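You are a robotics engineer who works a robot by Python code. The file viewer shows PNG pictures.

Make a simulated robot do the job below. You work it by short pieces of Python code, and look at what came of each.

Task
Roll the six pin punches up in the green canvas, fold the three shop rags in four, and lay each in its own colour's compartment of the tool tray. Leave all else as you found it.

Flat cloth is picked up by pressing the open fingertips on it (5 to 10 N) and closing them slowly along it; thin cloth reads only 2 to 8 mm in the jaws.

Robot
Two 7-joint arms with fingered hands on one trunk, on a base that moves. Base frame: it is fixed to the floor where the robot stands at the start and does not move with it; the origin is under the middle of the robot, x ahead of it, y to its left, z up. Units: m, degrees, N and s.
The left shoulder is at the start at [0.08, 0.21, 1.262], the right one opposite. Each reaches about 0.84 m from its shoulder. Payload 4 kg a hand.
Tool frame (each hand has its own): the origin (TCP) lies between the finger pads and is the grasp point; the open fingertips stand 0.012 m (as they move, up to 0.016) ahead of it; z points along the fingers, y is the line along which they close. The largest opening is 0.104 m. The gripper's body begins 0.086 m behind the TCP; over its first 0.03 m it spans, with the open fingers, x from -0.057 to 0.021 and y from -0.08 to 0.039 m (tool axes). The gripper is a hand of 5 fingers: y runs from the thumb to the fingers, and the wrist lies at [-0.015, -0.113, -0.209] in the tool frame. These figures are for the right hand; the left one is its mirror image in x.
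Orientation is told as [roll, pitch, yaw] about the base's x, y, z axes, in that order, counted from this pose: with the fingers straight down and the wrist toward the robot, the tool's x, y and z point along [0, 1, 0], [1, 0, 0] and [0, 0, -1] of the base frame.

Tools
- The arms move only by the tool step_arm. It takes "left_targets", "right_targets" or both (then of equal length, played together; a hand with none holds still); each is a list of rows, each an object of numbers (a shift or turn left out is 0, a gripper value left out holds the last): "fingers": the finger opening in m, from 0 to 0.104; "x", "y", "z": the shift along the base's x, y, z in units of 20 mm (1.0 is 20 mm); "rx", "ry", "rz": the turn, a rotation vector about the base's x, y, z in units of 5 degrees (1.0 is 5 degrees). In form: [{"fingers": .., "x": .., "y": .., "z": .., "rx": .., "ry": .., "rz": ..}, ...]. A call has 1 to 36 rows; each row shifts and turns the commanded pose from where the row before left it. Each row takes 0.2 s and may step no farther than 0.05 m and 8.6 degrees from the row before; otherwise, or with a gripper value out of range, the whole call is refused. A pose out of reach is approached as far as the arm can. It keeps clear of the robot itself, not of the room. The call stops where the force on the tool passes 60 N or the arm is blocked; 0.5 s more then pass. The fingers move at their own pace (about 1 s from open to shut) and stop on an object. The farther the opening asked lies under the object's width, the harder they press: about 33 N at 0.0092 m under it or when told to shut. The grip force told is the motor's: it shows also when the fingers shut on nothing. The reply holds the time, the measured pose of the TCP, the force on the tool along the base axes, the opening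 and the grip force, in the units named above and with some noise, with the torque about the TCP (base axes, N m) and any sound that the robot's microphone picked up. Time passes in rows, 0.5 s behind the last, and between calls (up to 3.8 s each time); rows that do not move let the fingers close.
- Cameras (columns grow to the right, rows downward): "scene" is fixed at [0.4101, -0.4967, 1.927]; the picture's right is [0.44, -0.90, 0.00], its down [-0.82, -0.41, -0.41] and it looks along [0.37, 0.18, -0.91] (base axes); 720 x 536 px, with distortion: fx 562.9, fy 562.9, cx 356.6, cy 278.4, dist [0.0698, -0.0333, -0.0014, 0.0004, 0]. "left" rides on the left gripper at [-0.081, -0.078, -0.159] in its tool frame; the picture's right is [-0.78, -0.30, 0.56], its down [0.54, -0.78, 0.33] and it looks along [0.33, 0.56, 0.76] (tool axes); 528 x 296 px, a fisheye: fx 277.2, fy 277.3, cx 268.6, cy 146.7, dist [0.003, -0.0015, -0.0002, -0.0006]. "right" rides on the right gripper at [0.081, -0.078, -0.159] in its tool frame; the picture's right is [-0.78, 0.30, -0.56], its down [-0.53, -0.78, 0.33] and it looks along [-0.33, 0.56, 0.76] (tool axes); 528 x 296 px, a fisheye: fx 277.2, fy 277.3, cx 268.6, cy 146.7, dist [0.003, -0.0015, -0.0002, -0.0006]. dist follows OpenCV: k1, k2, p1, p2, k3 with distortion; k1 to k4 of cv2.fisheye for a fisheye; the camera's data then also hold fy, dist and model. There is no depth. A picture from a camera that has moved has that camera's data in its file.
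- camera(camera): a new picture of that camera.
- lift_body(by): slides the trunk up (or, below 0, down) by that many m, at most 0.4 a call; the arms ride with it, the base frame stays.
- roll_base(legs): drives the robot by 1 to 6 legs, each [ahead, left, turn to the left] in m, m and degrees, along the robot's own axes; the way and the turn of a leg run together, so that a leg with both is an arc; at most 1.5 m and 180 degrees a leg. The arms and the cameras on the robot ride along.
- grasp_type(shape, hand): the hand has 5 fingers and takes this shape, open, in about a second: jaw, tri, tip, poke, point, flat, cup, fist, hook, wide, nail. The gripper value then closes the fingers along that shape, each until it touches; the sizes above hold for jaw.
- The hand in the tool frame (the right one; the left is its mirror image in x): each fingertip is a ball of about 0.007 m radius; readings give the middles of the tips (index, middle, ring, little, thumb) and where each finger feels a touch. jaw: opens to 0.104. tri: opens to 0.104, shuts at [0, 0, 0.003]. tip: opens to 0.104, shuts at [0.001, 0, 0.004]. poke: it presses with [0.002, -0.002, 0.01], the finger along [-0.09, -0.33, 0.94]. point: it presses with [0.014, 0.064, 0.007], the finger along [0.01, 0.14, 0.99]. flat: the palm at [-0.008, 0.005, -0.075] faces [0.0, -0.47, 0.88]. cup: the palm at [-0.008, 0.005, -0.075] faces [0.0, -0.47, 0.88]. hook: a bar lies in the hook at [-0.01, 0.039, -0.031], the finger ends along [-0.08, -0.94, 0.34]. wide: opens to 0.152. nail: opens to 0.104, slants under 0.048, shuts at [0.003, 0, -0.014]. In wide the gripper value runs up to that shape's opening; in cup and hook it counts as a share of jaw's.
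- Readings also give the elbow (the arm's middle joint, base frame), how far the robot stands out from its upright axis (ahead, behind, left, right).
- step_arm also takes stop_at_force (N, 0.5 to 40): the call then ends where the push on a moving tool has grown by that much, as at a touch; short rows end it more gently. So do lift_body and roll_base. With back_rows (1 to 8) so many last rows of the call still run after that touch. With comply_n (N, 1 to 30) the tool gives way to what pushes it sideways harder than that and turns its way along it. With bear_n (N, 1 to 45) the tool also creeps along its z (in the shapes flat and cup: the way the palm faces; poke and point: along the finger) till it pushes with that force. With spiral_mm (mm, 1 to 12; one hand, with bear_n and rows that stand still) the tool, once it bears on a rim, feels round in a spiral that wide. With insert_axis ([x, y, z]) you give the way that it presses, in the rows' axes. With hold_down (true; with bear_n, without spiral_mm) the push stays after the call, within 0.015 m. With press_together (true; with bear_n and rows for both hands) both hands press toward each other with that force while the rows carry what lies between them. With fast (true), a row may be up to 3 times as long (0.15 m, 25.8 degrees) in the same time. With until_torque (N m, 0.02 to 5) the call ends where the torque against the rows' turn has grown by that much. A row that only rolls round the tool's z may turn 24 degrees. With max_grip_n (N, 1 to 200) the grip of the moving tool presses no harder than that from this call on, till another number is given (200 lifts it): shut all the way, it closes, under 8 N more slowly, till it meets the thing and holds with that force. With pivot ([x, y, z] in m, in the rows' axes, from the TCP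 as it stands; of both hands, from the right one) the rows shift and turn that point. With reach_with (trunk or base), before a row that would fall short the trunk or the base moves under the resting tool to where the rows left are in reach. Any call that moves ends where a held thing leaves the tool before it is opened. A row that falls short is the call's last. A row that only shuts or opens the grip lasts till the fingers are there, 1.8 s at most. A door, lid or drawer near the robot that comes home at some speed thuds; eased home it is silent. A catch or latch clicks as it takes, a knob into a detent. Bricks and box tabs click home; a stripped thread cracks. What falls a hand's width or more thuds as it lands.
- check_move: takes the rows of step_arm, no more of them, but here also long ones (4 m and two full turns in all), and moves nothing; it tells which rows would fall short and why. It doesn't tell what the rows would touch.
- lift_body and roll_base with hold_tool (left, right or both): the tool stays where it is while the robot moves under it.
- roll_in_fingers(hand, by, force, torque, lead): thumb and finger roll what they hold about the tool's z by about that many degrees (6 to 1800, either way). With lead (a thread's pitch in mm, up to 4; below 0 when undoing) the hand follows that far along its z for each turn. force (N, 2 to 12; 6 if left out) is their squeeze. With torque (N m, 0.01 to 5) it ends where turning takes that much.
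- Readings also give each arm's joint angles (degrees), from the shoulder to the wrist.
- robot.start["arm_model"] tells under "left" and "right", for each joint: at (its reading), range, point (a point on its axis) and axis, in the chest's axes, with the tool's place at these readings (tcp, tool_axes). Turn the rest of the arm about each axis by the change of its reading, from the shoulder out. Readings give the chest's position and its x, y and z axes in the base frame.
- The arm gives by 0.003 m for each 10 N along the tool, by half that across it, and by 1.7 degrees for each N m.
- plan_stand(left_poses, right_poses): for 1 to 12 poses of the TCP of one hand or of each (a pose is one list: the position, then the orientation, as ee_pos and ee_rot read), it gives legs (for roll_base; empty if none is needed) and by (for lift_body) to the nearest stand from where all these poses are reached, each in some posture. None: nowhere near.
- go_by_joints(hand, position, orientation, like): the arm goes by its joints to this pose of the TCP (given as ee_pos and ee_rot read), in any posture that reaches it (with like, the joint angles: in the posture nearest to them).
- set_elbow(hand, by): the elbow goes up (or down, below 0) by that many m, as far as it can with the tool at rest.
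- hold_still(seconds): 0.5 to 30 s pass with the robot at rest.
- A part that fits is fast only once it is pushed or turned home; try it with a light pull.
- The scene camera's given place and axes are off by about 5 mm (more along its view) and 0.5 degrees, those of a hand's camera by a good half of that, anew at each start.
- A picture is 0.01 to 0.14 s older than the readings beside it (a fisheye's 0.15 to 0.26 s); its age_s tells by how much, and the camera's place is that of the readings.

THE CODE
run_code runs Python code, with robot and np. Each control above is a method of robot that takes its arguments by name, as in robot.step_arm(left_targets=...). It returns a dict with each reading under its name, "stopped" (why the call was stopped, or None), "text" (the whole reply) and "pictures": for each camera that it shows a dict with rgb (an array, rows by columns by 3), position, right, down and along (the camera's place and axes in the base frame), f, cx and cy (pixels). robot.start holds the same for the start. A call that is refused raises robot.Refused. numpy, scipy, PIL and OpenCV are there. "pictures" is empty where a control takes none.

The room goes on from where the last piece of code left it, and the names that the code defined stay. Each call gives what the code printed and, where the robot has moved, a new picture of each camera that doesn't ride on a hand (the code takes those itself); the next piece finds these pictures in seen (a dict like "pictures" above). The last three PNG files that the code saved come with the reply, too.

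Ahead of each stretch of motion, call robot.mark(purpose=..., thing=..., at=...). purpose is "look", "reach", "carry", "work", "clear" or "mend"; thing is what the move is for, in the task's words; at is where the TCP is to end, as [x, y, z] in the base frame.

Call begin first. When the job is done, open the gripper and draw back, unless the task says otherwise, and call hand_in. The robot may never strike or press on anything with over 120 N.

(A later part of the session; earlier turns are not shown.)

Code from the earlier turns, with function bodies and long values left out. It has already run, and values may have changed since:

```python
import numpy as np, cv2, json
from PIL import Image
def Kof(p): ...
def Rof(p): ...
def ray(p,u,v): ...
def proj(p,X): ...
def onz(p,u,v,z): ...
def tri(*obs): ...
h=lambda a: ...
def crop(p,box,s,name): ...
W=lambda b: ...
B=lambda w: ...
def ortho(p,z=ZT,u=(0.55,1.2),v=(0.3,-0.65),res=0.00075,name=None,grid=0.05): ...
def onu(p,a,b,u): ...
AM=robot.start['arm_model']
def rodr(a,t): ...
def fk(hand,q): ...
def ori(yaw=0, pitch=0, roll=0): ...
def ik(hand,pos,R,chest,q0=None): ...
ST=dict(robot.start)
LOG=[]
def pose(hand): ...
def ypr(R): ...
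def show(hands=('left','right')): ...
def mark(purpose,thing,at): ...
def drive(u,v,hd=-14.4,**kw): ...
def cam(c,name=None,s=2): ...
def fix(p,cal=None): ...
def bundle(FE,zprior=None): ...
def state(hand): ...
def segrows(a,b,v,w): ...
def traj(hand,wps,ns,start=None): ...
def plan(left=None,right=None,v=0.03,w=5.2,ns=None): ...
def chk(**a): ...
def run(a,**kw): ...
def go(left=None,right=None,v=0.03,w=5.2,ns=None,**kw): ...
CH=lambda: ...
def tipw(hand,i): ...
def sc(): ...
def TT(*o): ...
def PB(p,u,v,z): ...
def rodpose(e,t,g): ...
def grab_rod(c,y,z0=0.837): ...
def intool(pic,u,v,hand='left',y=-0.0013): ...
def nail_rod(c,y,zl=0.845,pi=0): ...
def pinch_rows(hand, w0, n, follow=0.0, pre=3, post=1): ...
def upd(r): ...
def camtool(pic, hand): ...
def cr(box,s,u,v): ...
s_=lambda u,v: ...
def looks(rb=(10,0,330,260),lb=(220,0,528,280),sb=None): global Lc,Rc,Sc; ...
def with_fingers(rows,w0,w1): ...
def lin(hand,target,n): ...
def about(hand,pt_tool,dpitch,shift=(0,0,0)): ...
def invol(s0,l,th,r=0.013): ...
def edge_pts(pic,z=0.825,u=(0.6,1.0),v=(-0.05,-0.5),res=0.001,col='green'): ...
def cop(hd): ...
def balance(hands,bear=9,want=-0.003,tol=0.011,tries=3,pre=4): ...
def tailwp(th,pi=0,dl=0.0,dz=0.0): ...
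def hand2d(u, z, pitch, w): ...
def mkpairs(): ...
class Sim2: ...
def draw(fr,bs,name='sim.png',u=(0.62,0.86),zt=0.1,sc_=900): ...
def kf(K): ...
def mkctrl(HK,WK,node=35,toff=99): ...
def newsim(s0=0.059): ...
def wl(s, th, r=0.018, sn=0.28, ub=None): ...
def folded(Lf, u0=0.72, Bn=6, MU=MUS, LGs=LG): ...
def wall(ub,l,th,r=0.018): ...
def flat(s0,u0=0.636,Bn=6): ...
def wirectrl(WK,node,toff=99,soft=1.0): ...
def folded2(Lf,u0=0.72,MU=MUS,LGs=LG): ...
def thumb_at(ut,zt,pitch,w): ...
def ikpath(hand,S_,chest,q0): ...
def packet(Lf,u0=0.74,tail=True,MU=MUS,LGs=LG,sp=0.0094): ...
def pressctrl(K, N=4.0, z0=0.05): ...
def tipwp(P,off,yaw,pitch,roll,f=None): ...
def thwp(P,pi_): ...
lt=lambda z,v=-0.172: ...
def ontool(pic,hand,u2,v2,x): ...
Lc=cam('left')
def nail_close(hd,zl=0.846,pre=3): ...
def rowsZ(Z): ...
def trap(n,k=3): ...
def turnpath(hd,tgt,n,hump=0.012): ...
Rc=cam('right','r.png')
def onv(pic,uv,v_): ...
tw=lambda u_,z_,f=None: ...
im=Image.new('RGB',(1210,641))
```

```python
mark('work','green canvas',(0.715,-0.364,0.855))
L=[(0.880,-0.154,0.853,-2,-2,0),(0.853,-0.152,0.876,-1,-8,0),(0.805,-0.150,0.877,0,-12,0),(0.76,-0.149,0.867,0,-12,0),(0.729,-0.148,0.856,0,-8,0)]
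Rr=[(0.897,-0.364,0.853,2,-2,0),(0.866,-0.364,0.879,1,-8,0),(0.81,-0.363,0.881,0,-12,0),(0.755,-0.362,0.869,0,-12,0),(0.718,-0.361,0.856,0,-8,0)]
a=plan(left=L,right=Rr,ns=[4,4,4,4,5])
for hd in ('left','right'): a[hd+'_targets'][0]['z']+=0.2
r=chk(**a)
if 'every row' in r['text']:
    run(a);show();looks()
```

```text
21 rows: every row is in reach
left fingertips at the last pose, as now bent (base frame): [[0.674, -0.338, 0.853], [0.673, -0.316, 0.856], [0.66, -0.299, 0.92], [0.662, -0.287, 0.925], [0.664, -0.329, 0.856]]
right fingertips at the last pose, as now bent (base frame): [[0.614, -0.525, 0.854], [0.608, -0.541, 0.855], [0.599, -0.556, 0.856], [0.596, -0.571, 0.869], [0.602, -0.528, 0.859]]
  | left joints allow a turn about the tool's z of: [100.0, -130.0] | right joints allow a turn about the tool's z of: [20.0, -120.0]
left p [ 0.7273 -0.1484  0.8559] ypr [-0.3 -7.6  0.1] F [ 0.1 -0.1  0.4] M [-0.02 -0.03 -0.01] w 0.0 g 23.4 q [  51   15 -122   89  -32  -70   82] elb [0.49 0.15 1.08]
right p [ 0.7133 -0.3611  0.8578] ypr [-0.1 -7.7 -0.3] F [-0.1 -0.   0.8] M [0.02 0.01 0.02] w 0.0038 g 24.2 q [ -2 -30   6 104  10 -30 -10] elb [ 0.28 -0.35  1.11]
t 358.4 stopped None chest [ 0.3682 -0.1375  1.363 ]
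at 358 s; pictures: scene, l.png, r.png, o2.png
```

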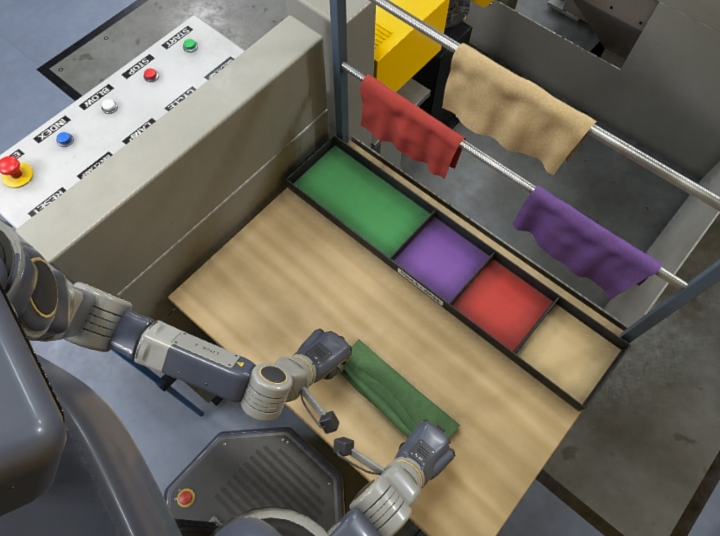

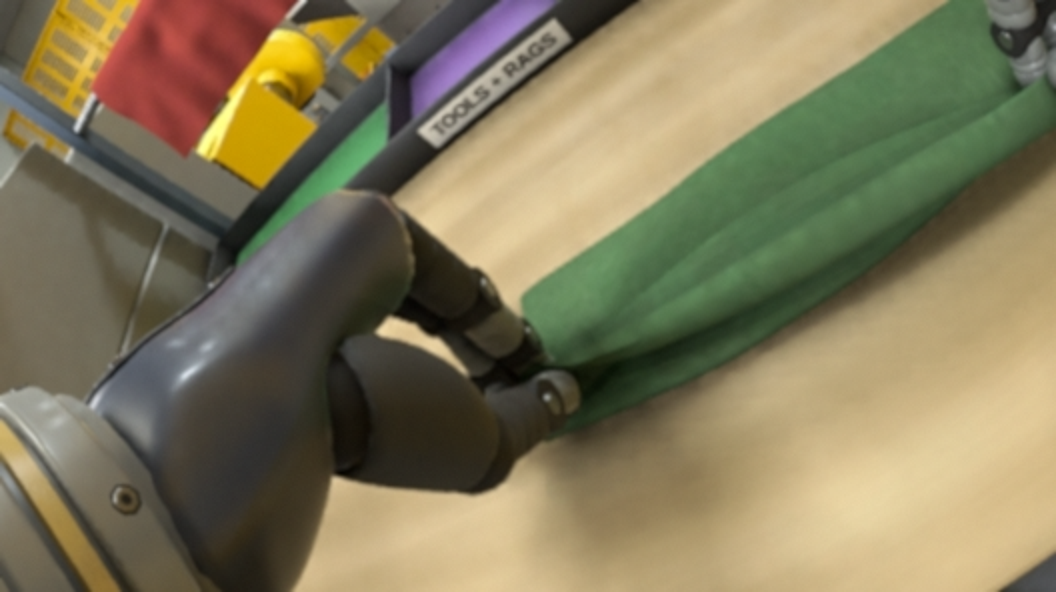

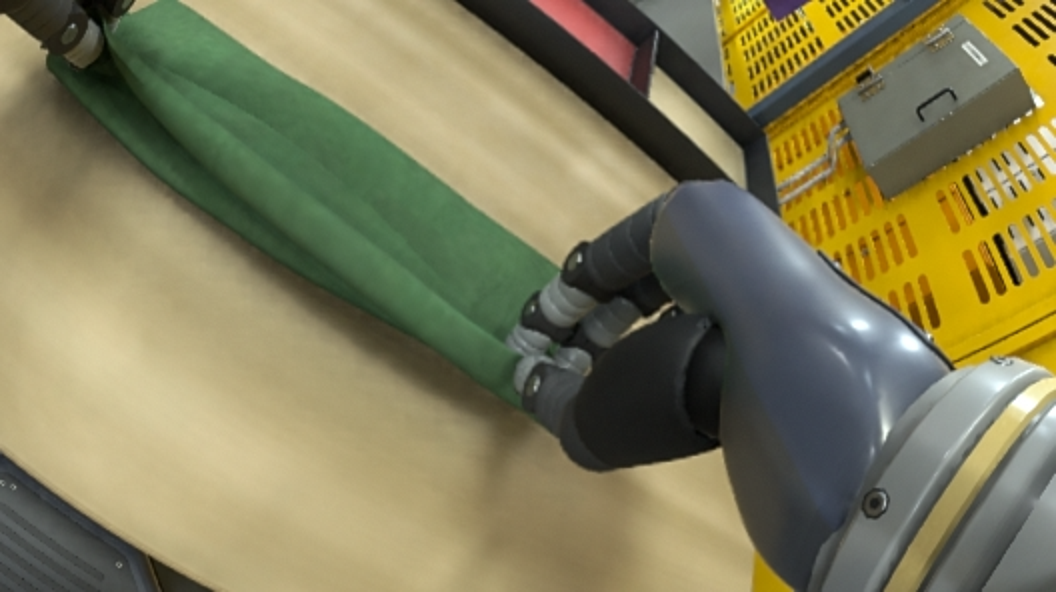

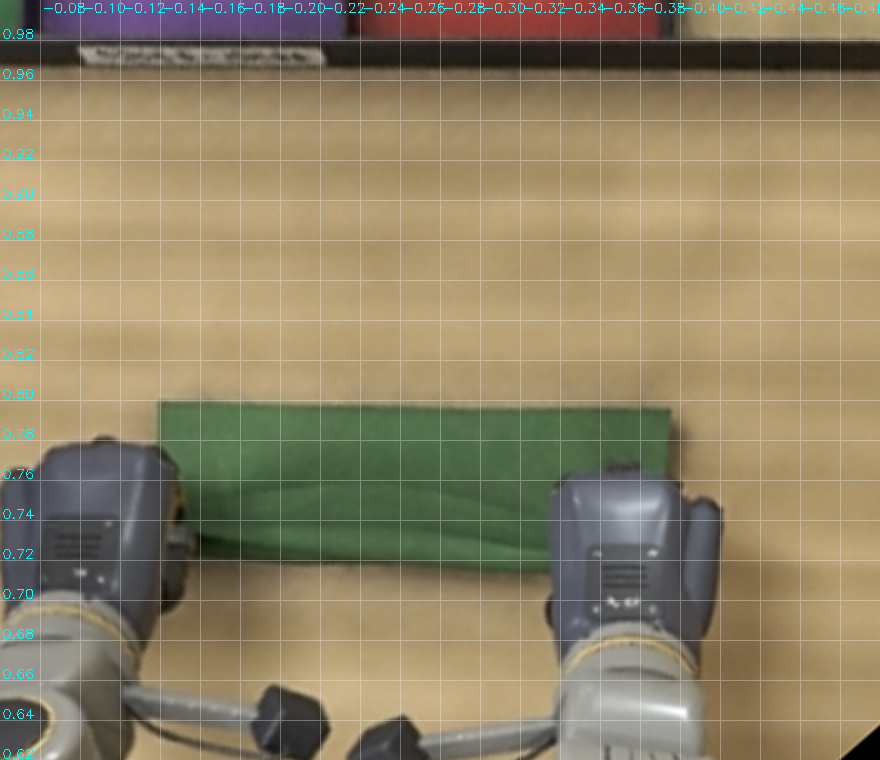

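```python
print(ST['left_fingertips'])
FL=(-0.008,0.027,0.003);FR=(0.006,0.027,0.004)
mark('work','green canvas',(0.64,-0.35,0.86))
L=[tipwp((0.742,-0.157,0.857),FL,0,0,-2,0.04),tipwp((0.742,-0.166,0.851),FL,0,6,-6),tipwp((0.716,-0.174,0.8475),FL,0,7,-8),tipwp((0.695,-0.176,0.837),FL,0,9,-8),tipwp((0.672,-0.176,0.8345),FL,0,10,-8),tipwp((0.662,-0.174,0.865),FL,0,10,-8)]
Rr=[tipwp((0.735,-0.355,0.857),FR,0,0,2,0.04),tipwp((0.736,-0.349,0.851),FR,0,6,6),tipwp((0.712,-0.343,0.8475),FR,0,7,8),tipwp((0.692,-0.342,0.837),FR,0,9,8),tipwp((0.668,-0.342,0.8345),FR,0,10,8),tipwp((0.660,-0.348,0.865),FR,0,10,8)]
a=plan(left=L,right=Rr,ns=[4,3,3,3,3,4])
r=chk(**a)
```

```text
[[-0.0015, 0.0095, 0.0049], [0.0089, -0.0024, -0.0013], [0.0247, -0.0039, -0.0645], [0.037, -0.0053, -0.0691], [-0.008, -0.0008, 0.0004]]
20 rows: every row is in reach
left fingertips at the last pose, as now bent (base frame): [[0.581, -0.325, 0.865], [0.574, -0.311, 0.872], [0.588, -0.289, 0.932], [0.591, -0.276, 0.936], [0.571, -0.327, 0.872]]
right fingertips at the last pose, as now bent (base frame): [[0.537, -0.497, 0.866], [0.53, -0.514, 0.864], [0.522, -0.529, 0.866], [0.521, -0.546, 0.876], [0.529, -0.502, 0.872]]
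at 358 s; pictures: scene
```

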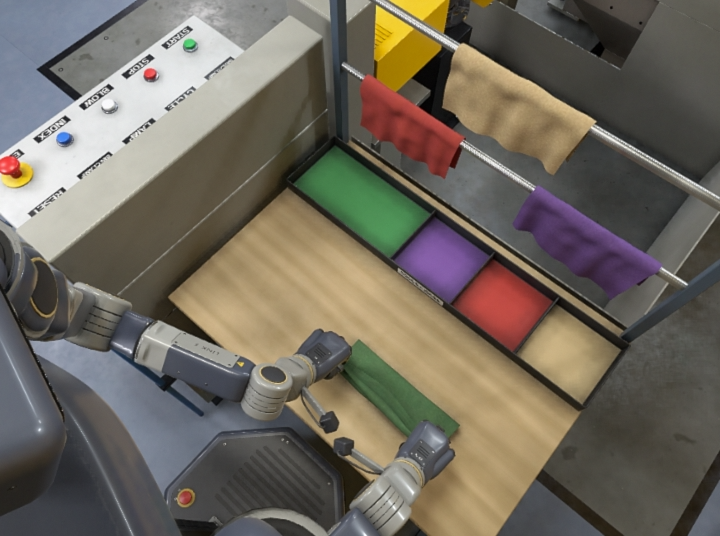

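```python
run({k:x[:4] for k,x in a.items()});show();print(ST['left_fingertips'])
looks()
```

```text
| left joints allow a turn about the tool's z of: [90.0, -120.0] | right joints allow a turn about the tool's z of: [120.0, -110.0]
left p [ 0.7146 -0.1496  0.8591] ypr [ 0.3 -0.1 -2.2] F [ 0.6 -0.4 -0.2] M [ 0.01  0.   -0.02] w 0.0408 g 0.1 q [  52   15 -120   92  -22  -71   76] elb [0.49 0.15 1.07]
right p [ 0.7082 -0.3614  0.8584] ypr [-0.1  0.5  2. ] F [-0.8 -0.2  0.2] M [-0.    0.04 -0.05] w 0.0396 g 0.1 q [ -2 -26   9 105  12 -44 -10] elb [ 0.3  -0.35  1.1 ]
t 359.7 stopped None chest [ 0.3686 -0.1375  1.363 ]
[[-0.0082, 0.0276, 0.0042], [0.0095, 0.0266, 0.0049], [0.0252, -0.0074, -0.0569], [0.0367, -0.0082, -0.063], [0.0001, -0.0282, 0.003]]
at 360 s; pictures: scene, l.png, r.png, o2.png
```

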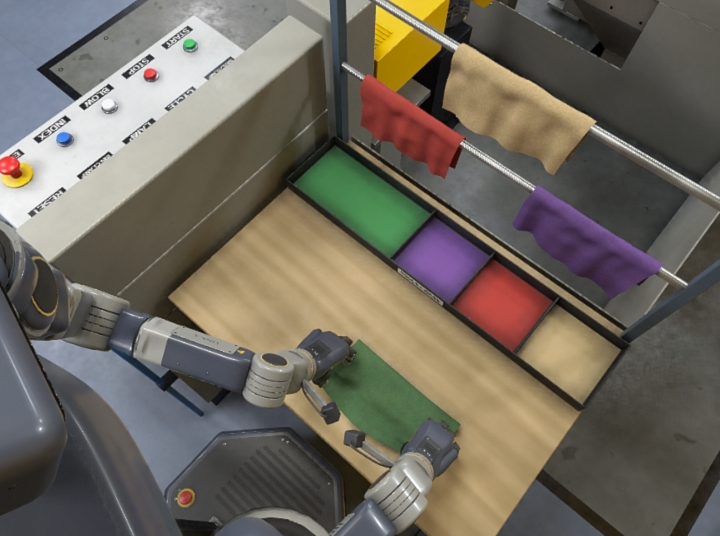

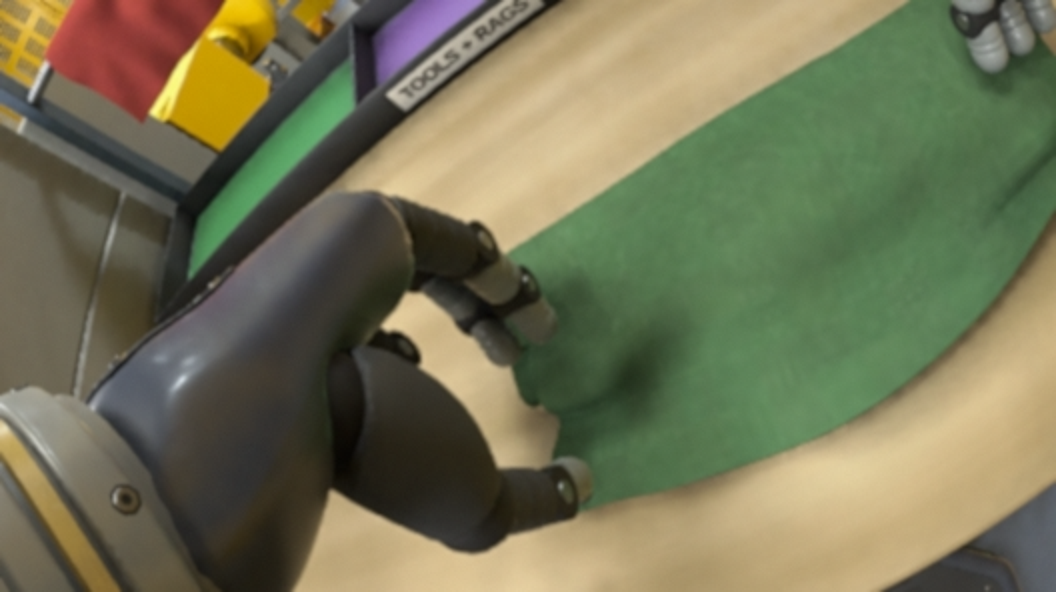

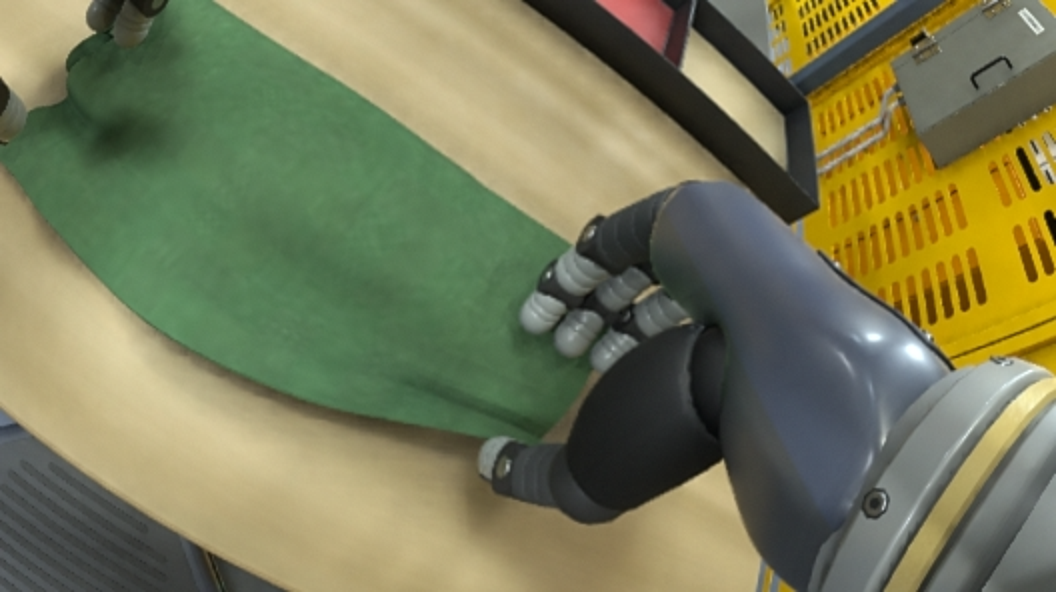

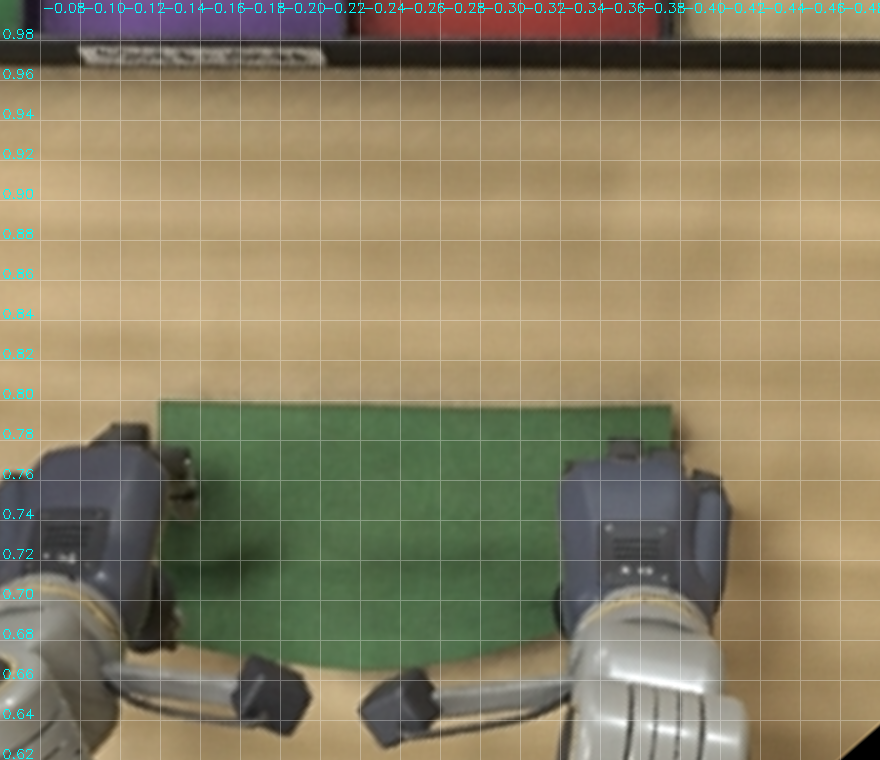

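```python
import inspect
looks()
show(['left','right'])
```

```text
left p [ 0.7146 -0.1496  0.8591] ypr [ 0.3 -0.1 -2.2] F [ 0.6 -0.4 -0.2] M [ 0.01  0.   -0.02] w 0.0408 g 0.1 q [  52   15 -120   92  -22  -71   76] elb [0.49 0.15 1.07]
right p [ 0.7082 -0.3614  0.8584] ypr [-0.1  0.5  2. ] F [-0.8 -0.2  0.2] M [-0.    0.04 -0.05] w 0.0396 g 0.1 q [ -2 -26   9 105  12 -44 -10] elb [ 0.3  -0.35  1.1 ]
t 359.7 stopped None chest [ 0.3686 -0.1375  1.363 ]
at 360 s; pictures: l.png, r.png, o2.png
```

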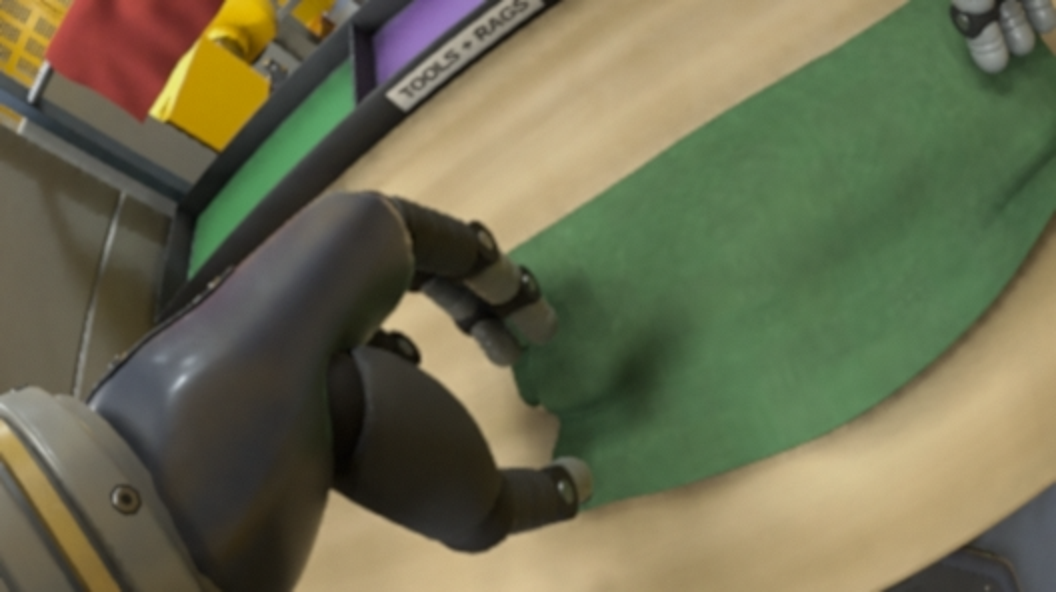

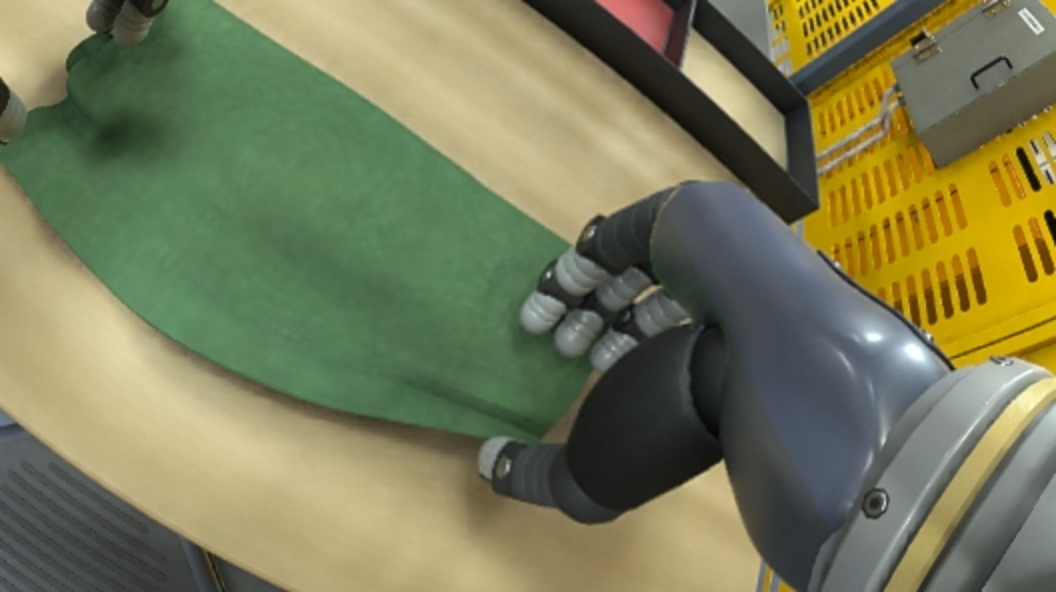

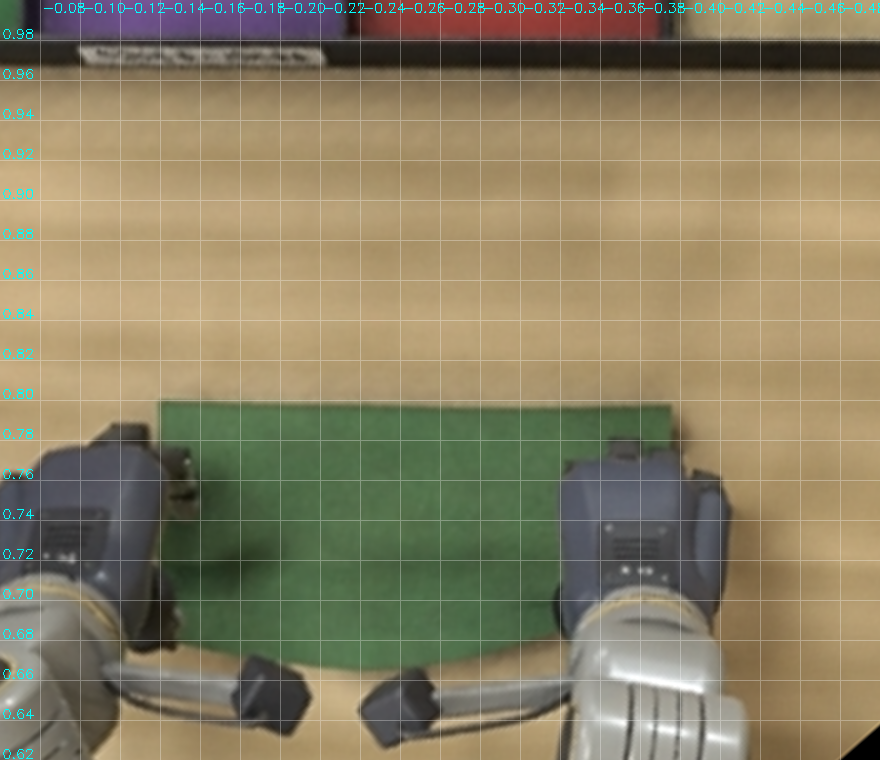

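```python
print(LOG[-1])
import re
D=[]
for t in LOG:
    for hd in ('left','right'):
        ms=re.search(hd+r'_shape[^\n]*',t); mf=re.search(hd+r'_fingertips[^\n]*',t); mw=re.search(hd+r'_gr[^\n]*',t)
        if ms and mf and mw: D.append((hd,ms.group(0),mw.group(0),mf.group(0)))
seen_=set()
for d in D:
    if 'jaw' in d[1]:
        k=d[2][:60]
        nums=re.findall(r'-?\d+\.\d+',d[2])
        key=(d[0],round(float(nums[0]),2))
        if key in seen_: continue
        seen_.add(key); print(d)
```

```text
clock: 359.7
left_ee_pos: [0.655, -0.3226, 0.8591]
left_ee_rot: [-2.2, -0.1, -14.1]
left_wrist_force: [0.5, -0.5, -0.2]
left_moment: [0.01, 0.0, -0.02]
left_gripper_width: 0.0408
left_grasp_force: 0.1
left_shape: tri
left_fingertips: [[-0.0082, 0.0276, 0.0042], [0.0095, 0.0266, 0.0049], [0.0252, -0.0074, -0.0569], [0.0367, -0.0082, -0.063], [0.0001, -0.0282, 0.003]]
left_joint angles: [52.1, 14.9, -119.8, 92.0, -22.5, -70.8, 76.5]
left_elbow: [0.509, 0.0271, 1.0747]
right_ee_pos: [0.5961, -0.5262, 0.8584]
right_ee_rot: [2.0, 0.5, -14.5]
right_wrist_force: [-0.8, 0.0, 0.2]
right_moment: [0.01, 0.04, -0.05]
right_gripper_width: 0.0396
right_grasp_force: 0.1
right_shape: jaw
right_fingertips: [[0.006, 0.0267, 0.0043], [-0.0109, 0.0268, 0.0029], [-0.0274, 0.0266, 0.0017], [-0.043, 0.029, -0.0117], [-0.0005, -0.0276, 0.0022]]
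right_joint angles: [-2.4, -25.8, 9.0, 105.3, 12.0, -43.8, -9.9]
right_elbow: [0.2033, -0.4118, 1.1008]
left joints allow a turn about the tool's z of: [90.0, -120.0]
right joints allow a turn about the tool's z of: [120.0, -110.0]
trunk travel left (down, up): [-0.738, 0.102]
robot x, y, heading: [0.3229, -0.221, -14.9]
stands out: [0.41, 0.27, 0.354, 0.288]
chest position: [0.3228, -0.2248, 1.363]
chest axes: [[0.9673, -0.2535, -0.0012], [0.2535, 0.9673, 0.0004], [0.0011, -0.0006, 1.0]]
('right', 'right_shape: jaw', 'right_gripper_width: 0.0401', 'right_fingertips: [[0.0057, 0.0275, 0.0041], [-0.011, 0.0267, 0.003], [-0.027, 0.0276, 0.0001], [-0.0426, 0.0293, -0.0123], [0.0003, -0.0266, 0.0031]]')
('right', 'right_shape: jaw', 'right_gripper_width: 0.1039', 'right_fingertips: [[0.0054, 0.0595, 0.0038], [-0.011, 0.059, 0.0047], [-0.028, 0.0601, -0.0001], [-0.0426, 0.0547, -0.0176], [-0.0006, -0.0591, 0.0019]]')
('right', 'right_shape: jaw', 'right_gripper_width: 0.0795', 'right_fingertips: [[0.0069, 0.0481, 0.0042], [-0.0116, 0.0483, 0.0045], [-0.0282, 0.0455, 0.0006], [-0.0418, 0.0422, -0.0115], [0.0011, -0.045, 0.003]]')
('right', 'right_shape: jaw', 'right_gripper_width: 0.02', 'right_fingertips: [[0.006, 0.0179, 0.0035], [-0.0117, 0.016, 0.0041], [-0.0278, 0.0177, 0.0001], [-0.0428, 0.0206, -0.0132], [-0.0004, -0.0184, 0.0028]]')
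('right', 'right_shape: jaw', 'right_gripper_width: 0.0', 'right_fingertips: [[0.0056, 0.0047, 0.0048], [-0.0107, 0.0029, 0.004], [-0.0286, -0.0001, -0.0005], [-0.0429, 0.0026, -0.0124], [0.0002, -0.0034, 0.0041]]')
('right', 'right_shape: jaw', 'right_gripper_width: 0.0462', 'right_fingertips: [[0.0064, 0.0318, 0.0038], [-0.0108, 0.0308, 0.0043], [-0.0276, 0.0315, 0.0006], [-0.0426, 0.0326, -0.0124], [0.0003, -0.031, 0.0025]]')
('right', 'right_shape: jaw', 'right_gripper_width: 0.0306', 'right_fingertips: [[0.0062, 0.0213, 0.0026], [-0.0114, 0.0228, 0.0031], [-0.0278, 0.0188, -0.0005], [-0.0427, 0.0225, -0.0125], [0.001, -0.0153, 0.001]]')
('right', 'right_shape: jaw', 'right_gripper_width: 0.0079', 'right_fingertips: [[0.0046, 0.0133, 0.0034], [-0.0107, 0.0084, 0.0023], [-0.0275, 0.0072, -0.0003], [-0.0428, 0.0091, -0.0123], [0.0018, 0.0011, -0.0016]]')
('right', 'right_shape: jaw', 'right_gripper_width: 0.0927', 'right_fingertips: [[0.0057, 0.0585, 0.0024], [-0.0105, 0.0584, 0.0034], [-0.0274, 0.0592, -0.0008], [-0.0442, 0.0572, -0.0195], [0.0004, -0.0575, 0.001]]')
at 360 s; pictures: none, as the robot has not moved
```

```python
mark('reach','canvas roll with the pin punches',(0.757,-0.283,0.835))
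upd(robot.grasp_type(shape='jaw',hand='left'))
show(['left'])
a=plan(left=[(0.735,-0.215,0.875,0,0,-1),(0.757,-0.283,0.862,0,0,0)],right=[(0.715,-0.45,0.885,0,0,2),(0.73,-0.53,0.89,0,0,2)],ns=[4,4])
chk(**a)
for s_ in [(0.757,-0.283,0.862,0,0,0),(0.757,-0.283,0.8345,0,0,0),(0.80,-0.2,0.93,0,0,0),(0.95,-0.0,0.95,0,-15,0),(1.08,0.07,0.9,0,-20,0),(1.04,0.07,0.84,0,-15,0)]:
    pass
o=ikpath('left',[(0.757,-0.283,0.862,0,0,0),(0.757,-0.283,0.8345,0,0,0),(0.80,-0.2,0.93,0,0,0),(0.88,-0.1,0.95,0,-8,0),(0.95,-0.0,0.95,0,-15,0),(1.08,0.07,0.9,0,-20,0),(1.04,0.07,0.84,0,-15,0)],CH(),ST['left_joint angles'])
for q,ep,er,pts in o: print(np.round(q),round(ep,1),round(er,1),np.round(pts[3],3),np.round(pts[5],3))
```

```text
left p [ 0.7148 -0.1493  0.8596] ypr [ 0.3 -0.2 -2.2] F [-0.4  0.1 -0.5] M [ 0.02  0.01 -0.02] w 0.1039 g 0.0 q [  52   15 -120   92  -22  -71   76] elb [0.49 0.15 1.07]
t 360.6 stopped None chest [ 0.3682 -0.1374  1.363 ]
8 rows: every row is in reach
left fingertips at the last pose, as now bent (base frame): [[0.716, -0.484, 0.859], [0.721, -0.467, 0.857], [0.717, -0.449, 0.86], [0.719, -0.434, 0.877], [0.605, -0.449, 0.86]]
right fingertips at the last pose, as now bent (base frame): [[0.602, -0.696, 0.887], [0.598, -0.712, 0.886], [0.594, -0.728, 0.889], [0.592, -0.744, 0.901], [0.547, -0.688, 0.888]]
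[  91.  -28. -132.   63.  -51.  -59.   57.] 0.0 0.0 [ 0.434 -0.054  1.091] [ 0.644 -0.268  1.071]
[  93.  -28. -132.   57.  -53.  -55.   61.] 0.0 0.0 [ 0.438 -0.054  1.091] [ 0.644 -0.268  1.044]
[  95.  -21. -129.   84.  -38.  -67.   37.] 0.0 0.0 [ 0.439 -0.025  1.079] [ 0.687 -0.185  1.139]
[ 107.  -18. -124.   89.  -29.  -56.   19.] 0.0 0.0 [ 0.455 -0.012  1.075] [ 0.739 -0.085  1.141]
[107. -33. -90.  87. -13. -36. -25.] 20.3 2.3 [ 0.474 -0.087  1.11 ] [0.761 0.004 1.116]
[107. -22. -90.  78.   5. -15. -32.] 136.0 9.8 [ 0.46  -0.039  1.085] [0.749 0.033 1.047]
[107. -18. -90.  73.   4. -16. -29.] 118.8 8.7 [ 0.455 -0.022  1.078] [0.741 0.043 1.014]
at 361 s; pictures: scene
```

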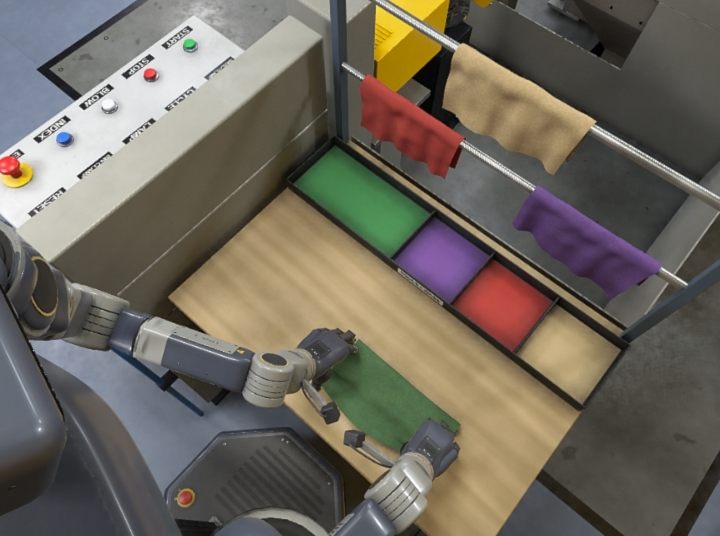

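```python
print(AM['left']['range'],AM['left']['at'],AM['right']['range'],AM['right']['at'])
b=plan(left=[(0.757,-0.283,0.862,0,0,0),(0.757,-0.283,0.8345,0,0,0),(0.80,-0.2,0.93,0,0,0),(0.88,-0.1,0.95,0,-8,0),(0.95,-0.0,0.95,0,-15,0),(1.08,0.07,0.9,0,-20,0),(1.04,0.07,0.84,0,-15,0)],right=[(0.73,-0.53,0.89,0,0,2)]*7,ns=[5,2,4,4,4,5,3])
r=robot.check_move(**b);print(r['text'])
print(CH())
```

```text
[[-107.0, 107.0], [-66.0, 124.0], [-147.0, 147.0], [2.0, 147.0], [-164.0, 164.0], [-115.0, 115.0], [-172.0, 172.0]] [-22.21, 19.29, -12.95, 116.2, -16.77, -103.28, 27.08] [[-107.0, 107.0], [-66.0, 124.0], [-147.0, 147.0], [2.0, 147.0], [-164.0, 164.0], [-115.0, 115.0], [-172.0, 172.0]] [22.6, 30.59, 10.86, 117.74, 15.49, -115.27, -22.76]
every row is in reach
left fingertips at the last pose, as now bent (base frame): [[1.077, -0.212, 0.852], [1.082, -0.196, 0.85], [1.078, -0.177, 0.851], [1.076, -0.161, 0.867], [0.969, -0.178, 0.823]]
right fingertips at the last pose, as now bent (base frame): [[0.602, -0.696, 0.887], [0.598, -0.712, 0.887], [0.594, -0.728, 0.889], [0.592, -0.744, 0.901], [0.547, -0.688, 0.888]]
[ 0.3682 -0.1374  1.363 ]
at 361 s; pictures: scene
```

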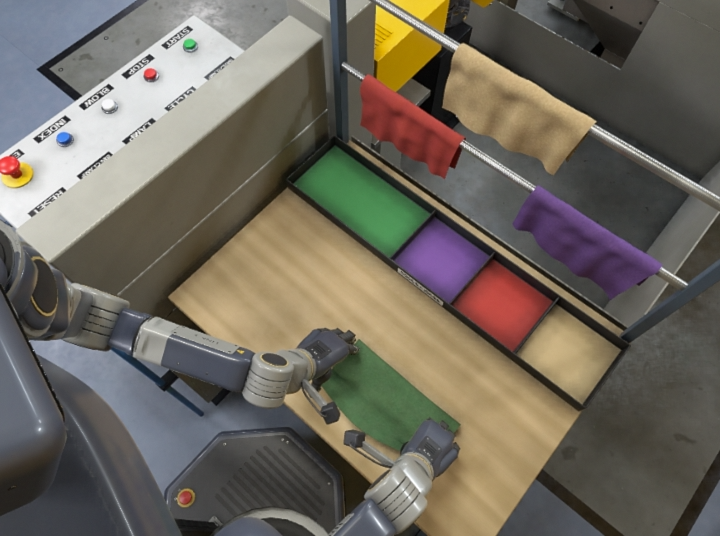

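```python
run(a); show(['left','right']); looks()
```

```text
| left joints allow a turn about the tool's z of: [90.0, -60.0] | right joints allow a turn about the tool's z of: [160.0, -80.0]
left p [ 0.7552 -0.2838  0.863 ] ypr [-0.3  0.5 -0.1] F [0.6 0.8 0.2] M [ 0.   -0.02  0.  ] w 0.1039 g 0.0 q [  82  -33 -113   64  -59  -54   52] elb [ 0.41 -0.08  1.11]
right p [ 0.7297 -0.5296  0.8921] ypr [ 0.3 -0.4  2.1] F [-0.6  0.4  0.1] M [-0.    0.01 -0.02] w 0.0397 g 0.1 q [ -2  -4  50  96  33 -70 -52] elb [ 0.41 -0.34  1.06]
t 363.2 stopped None chest [ 0.3694 -0.1384  1.3635]
at 363 s; pictures: scene, l.png, r.png, o2.png
```

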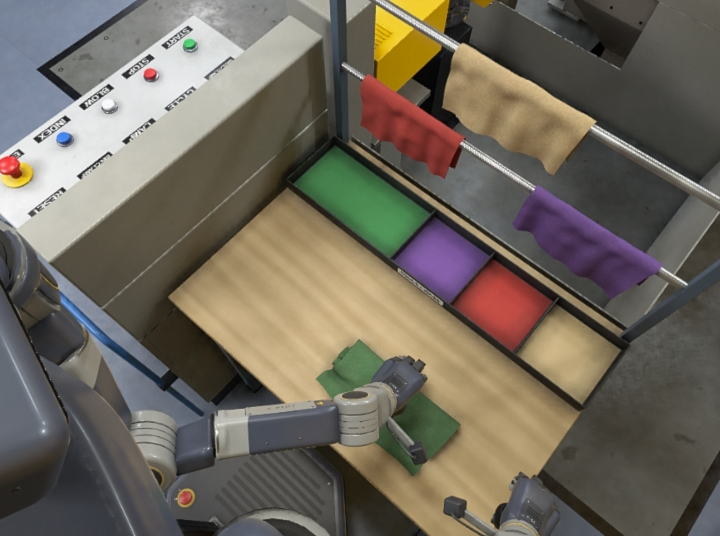

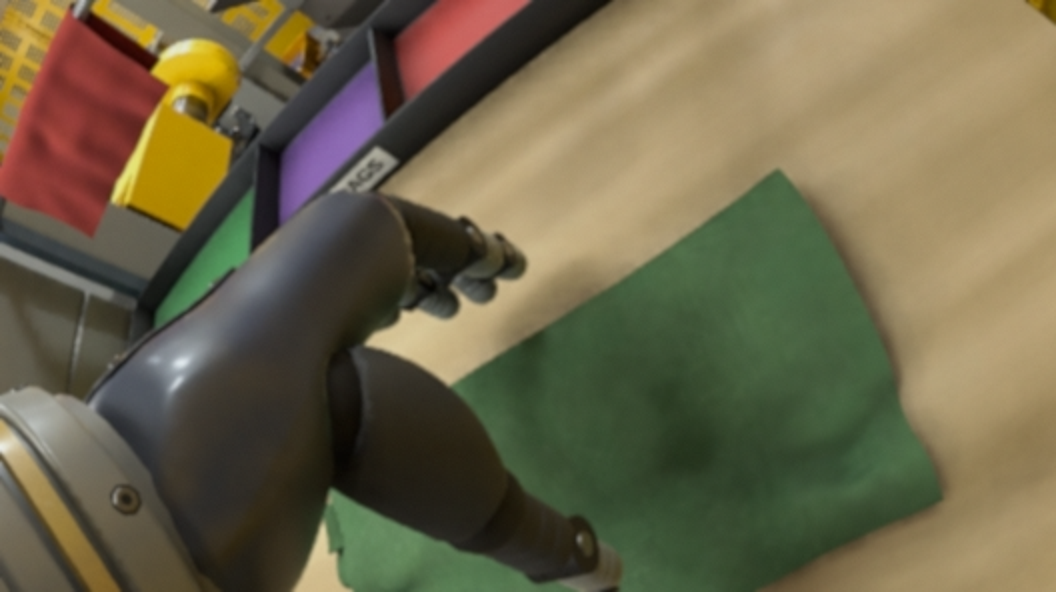

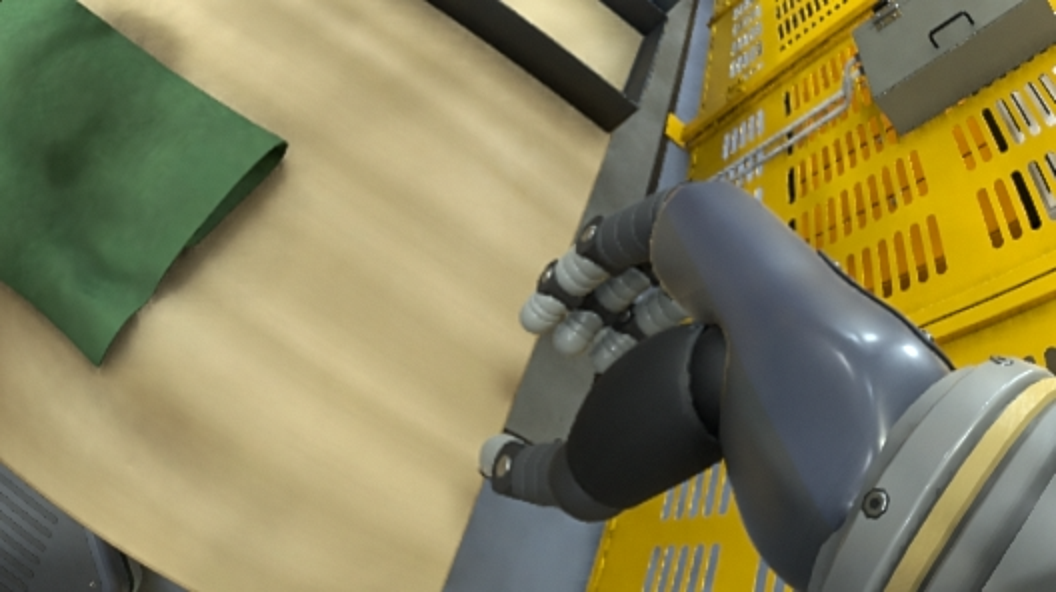

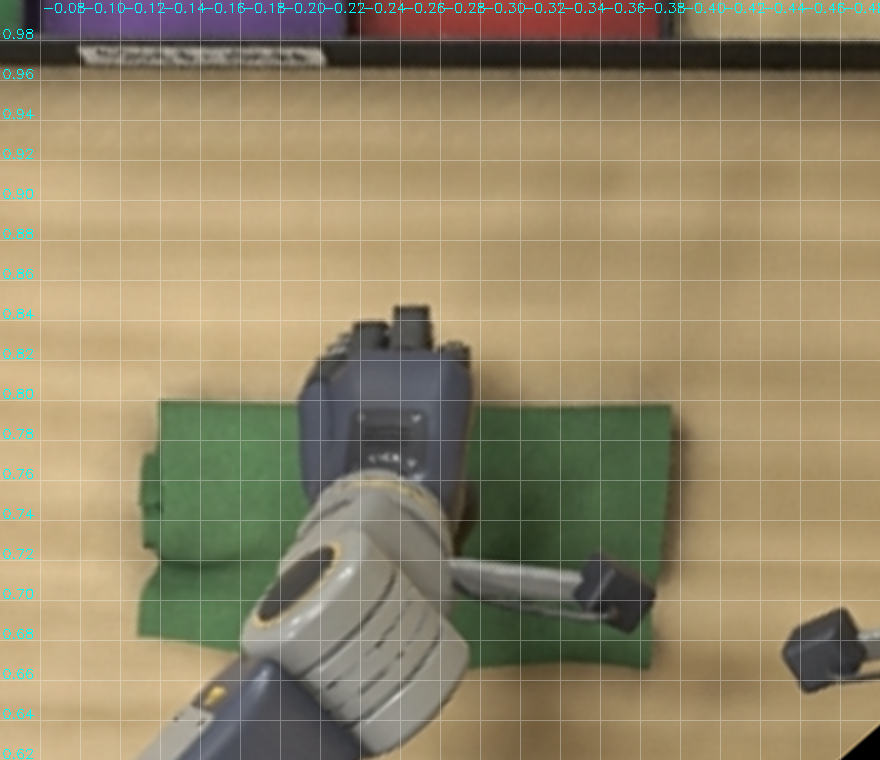

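```python
rows=lin('left',(0.759,-0.283,0.8345,0,0,0),4)
rows[0]['fingers']=0.088
rows+= [dict(x=0.0)]
run({'left_targets':rows},stop_at_force=8); show(['left'])
print(ST['left_fingertips'],ST.get('left_touch'))
looks()
```

```text
| left joints allow a turn about the tool's z of: [80.0, -50.0]
left p [ 0.7605 -0.2836  0.8352] ypr [0.4 0.  0. ] F [0.1 0.7 0. ] M [0.   0.   0.01] w 0.0884 g 0.1 q [  85  -33 -114   58  -63  -50   57] elb [ 0.42 -0.08  1.11]
t 364.8 stopped None chest [ 0.3695 -0.1384  1.3635]
[[-0.0062, 0.0505, 0.0047], [0.01, 0.0506, 0.0042], [0.0271, 0.0521, -0.0002], [0.0432, 0.0517, -0.0161], [-0.0001, -0.0517, 0.0025]] None
at 365 s; pictures: scene, l.png, r.png, o2.png
```

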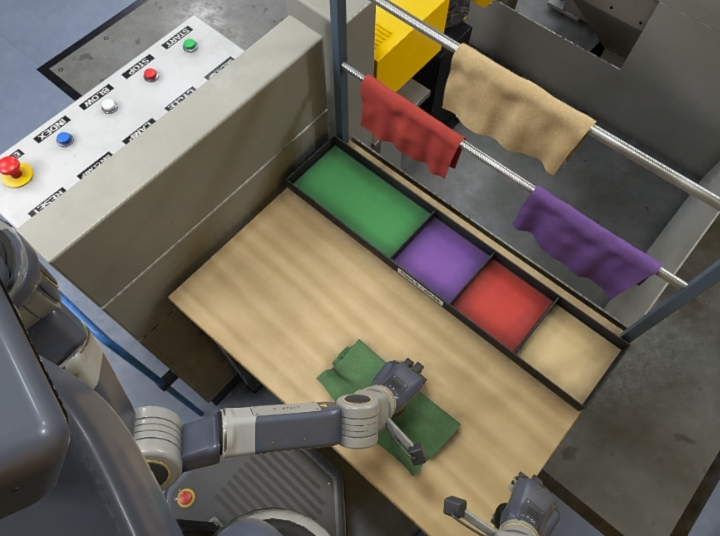

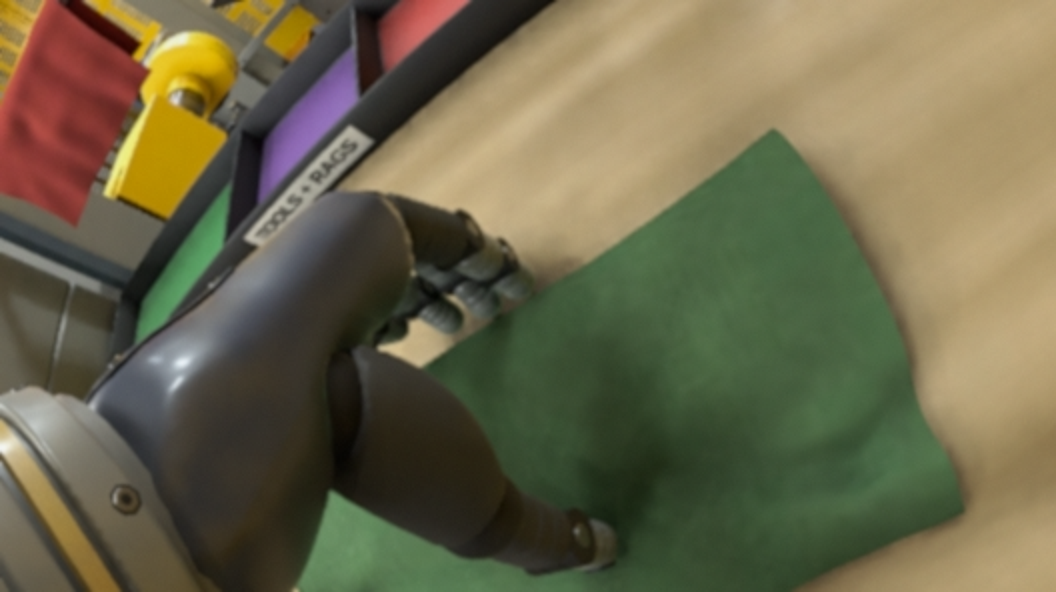

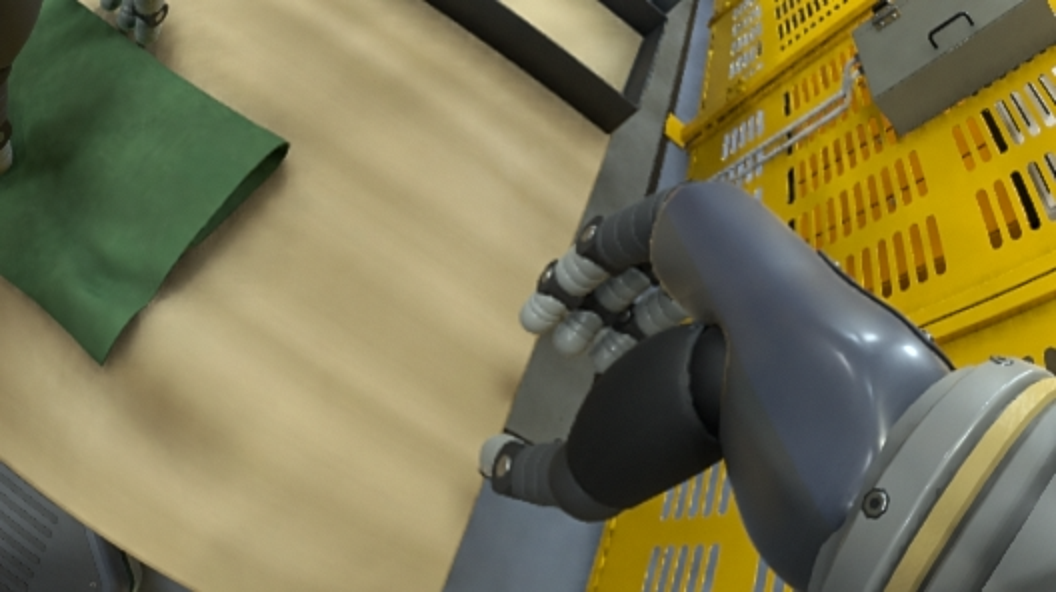

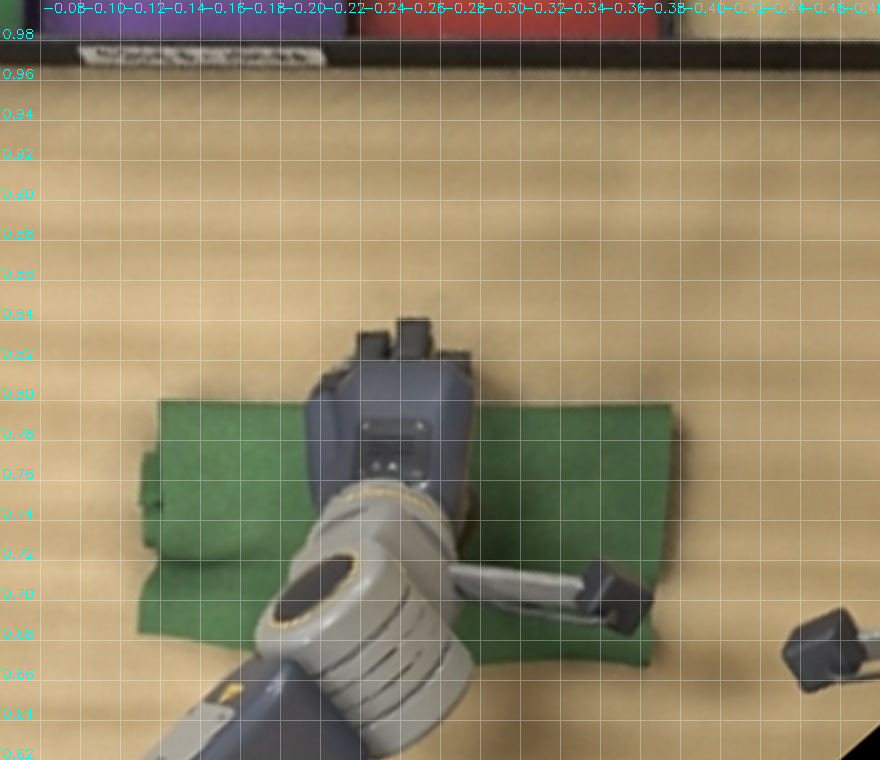

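```python
rows=[dict(z=-0.1,fingers=0.080)]+[dict(fingers=float(w)) for w in (0.070,0.060,0.050,0.040,0.03,0.015,0.0)]+[dict(x=0.0)]
run({'left_targets':rows},max_grip_n=20); show(['left'])
print(ST['left_fingertips'],ST.get('left_touch'))
looks()
```

```text
| left_mean force: [0.61, 0.06, 4.39] | left_touch: [[-0.006, 0.023, 0.006], [0.0117, 0.0241, 0.0062], -, -, -] | right_mean force: [-0.13, 0.07, 0.08] | left joints allow a turn about the tool's z of: [80.0, -50.0]
left p [ 0.7609 -0.2846  0.8349] ypr [ 0.3 -0.4 -0.1] F [ 2.3 -0.2  8.2] M [ 0.05 -0.12 -0.03] w 0.0392 g 20.0 q [  86  -32 -116   58  -62  -50   58] elb [ 0.42 -0.08  1.1 ]
t 367.9 stopped None chest [ 0.369  -0.1381  1.3635]
[[-0.0049, 0.0292, 0.004], [0.0109, 0.0293, 0.0037], [0.0265, 0.026, 0.0], [0.0423, 0.0252, -0.0121], [0.0, -0.0247, 0.0032]] [[-0.006, 0.023, 0.006], [0.0117, 0.0241, 0.0062], None, None, None]
at 368 s; pictures: scene, l.png, r.png, o2.png
```

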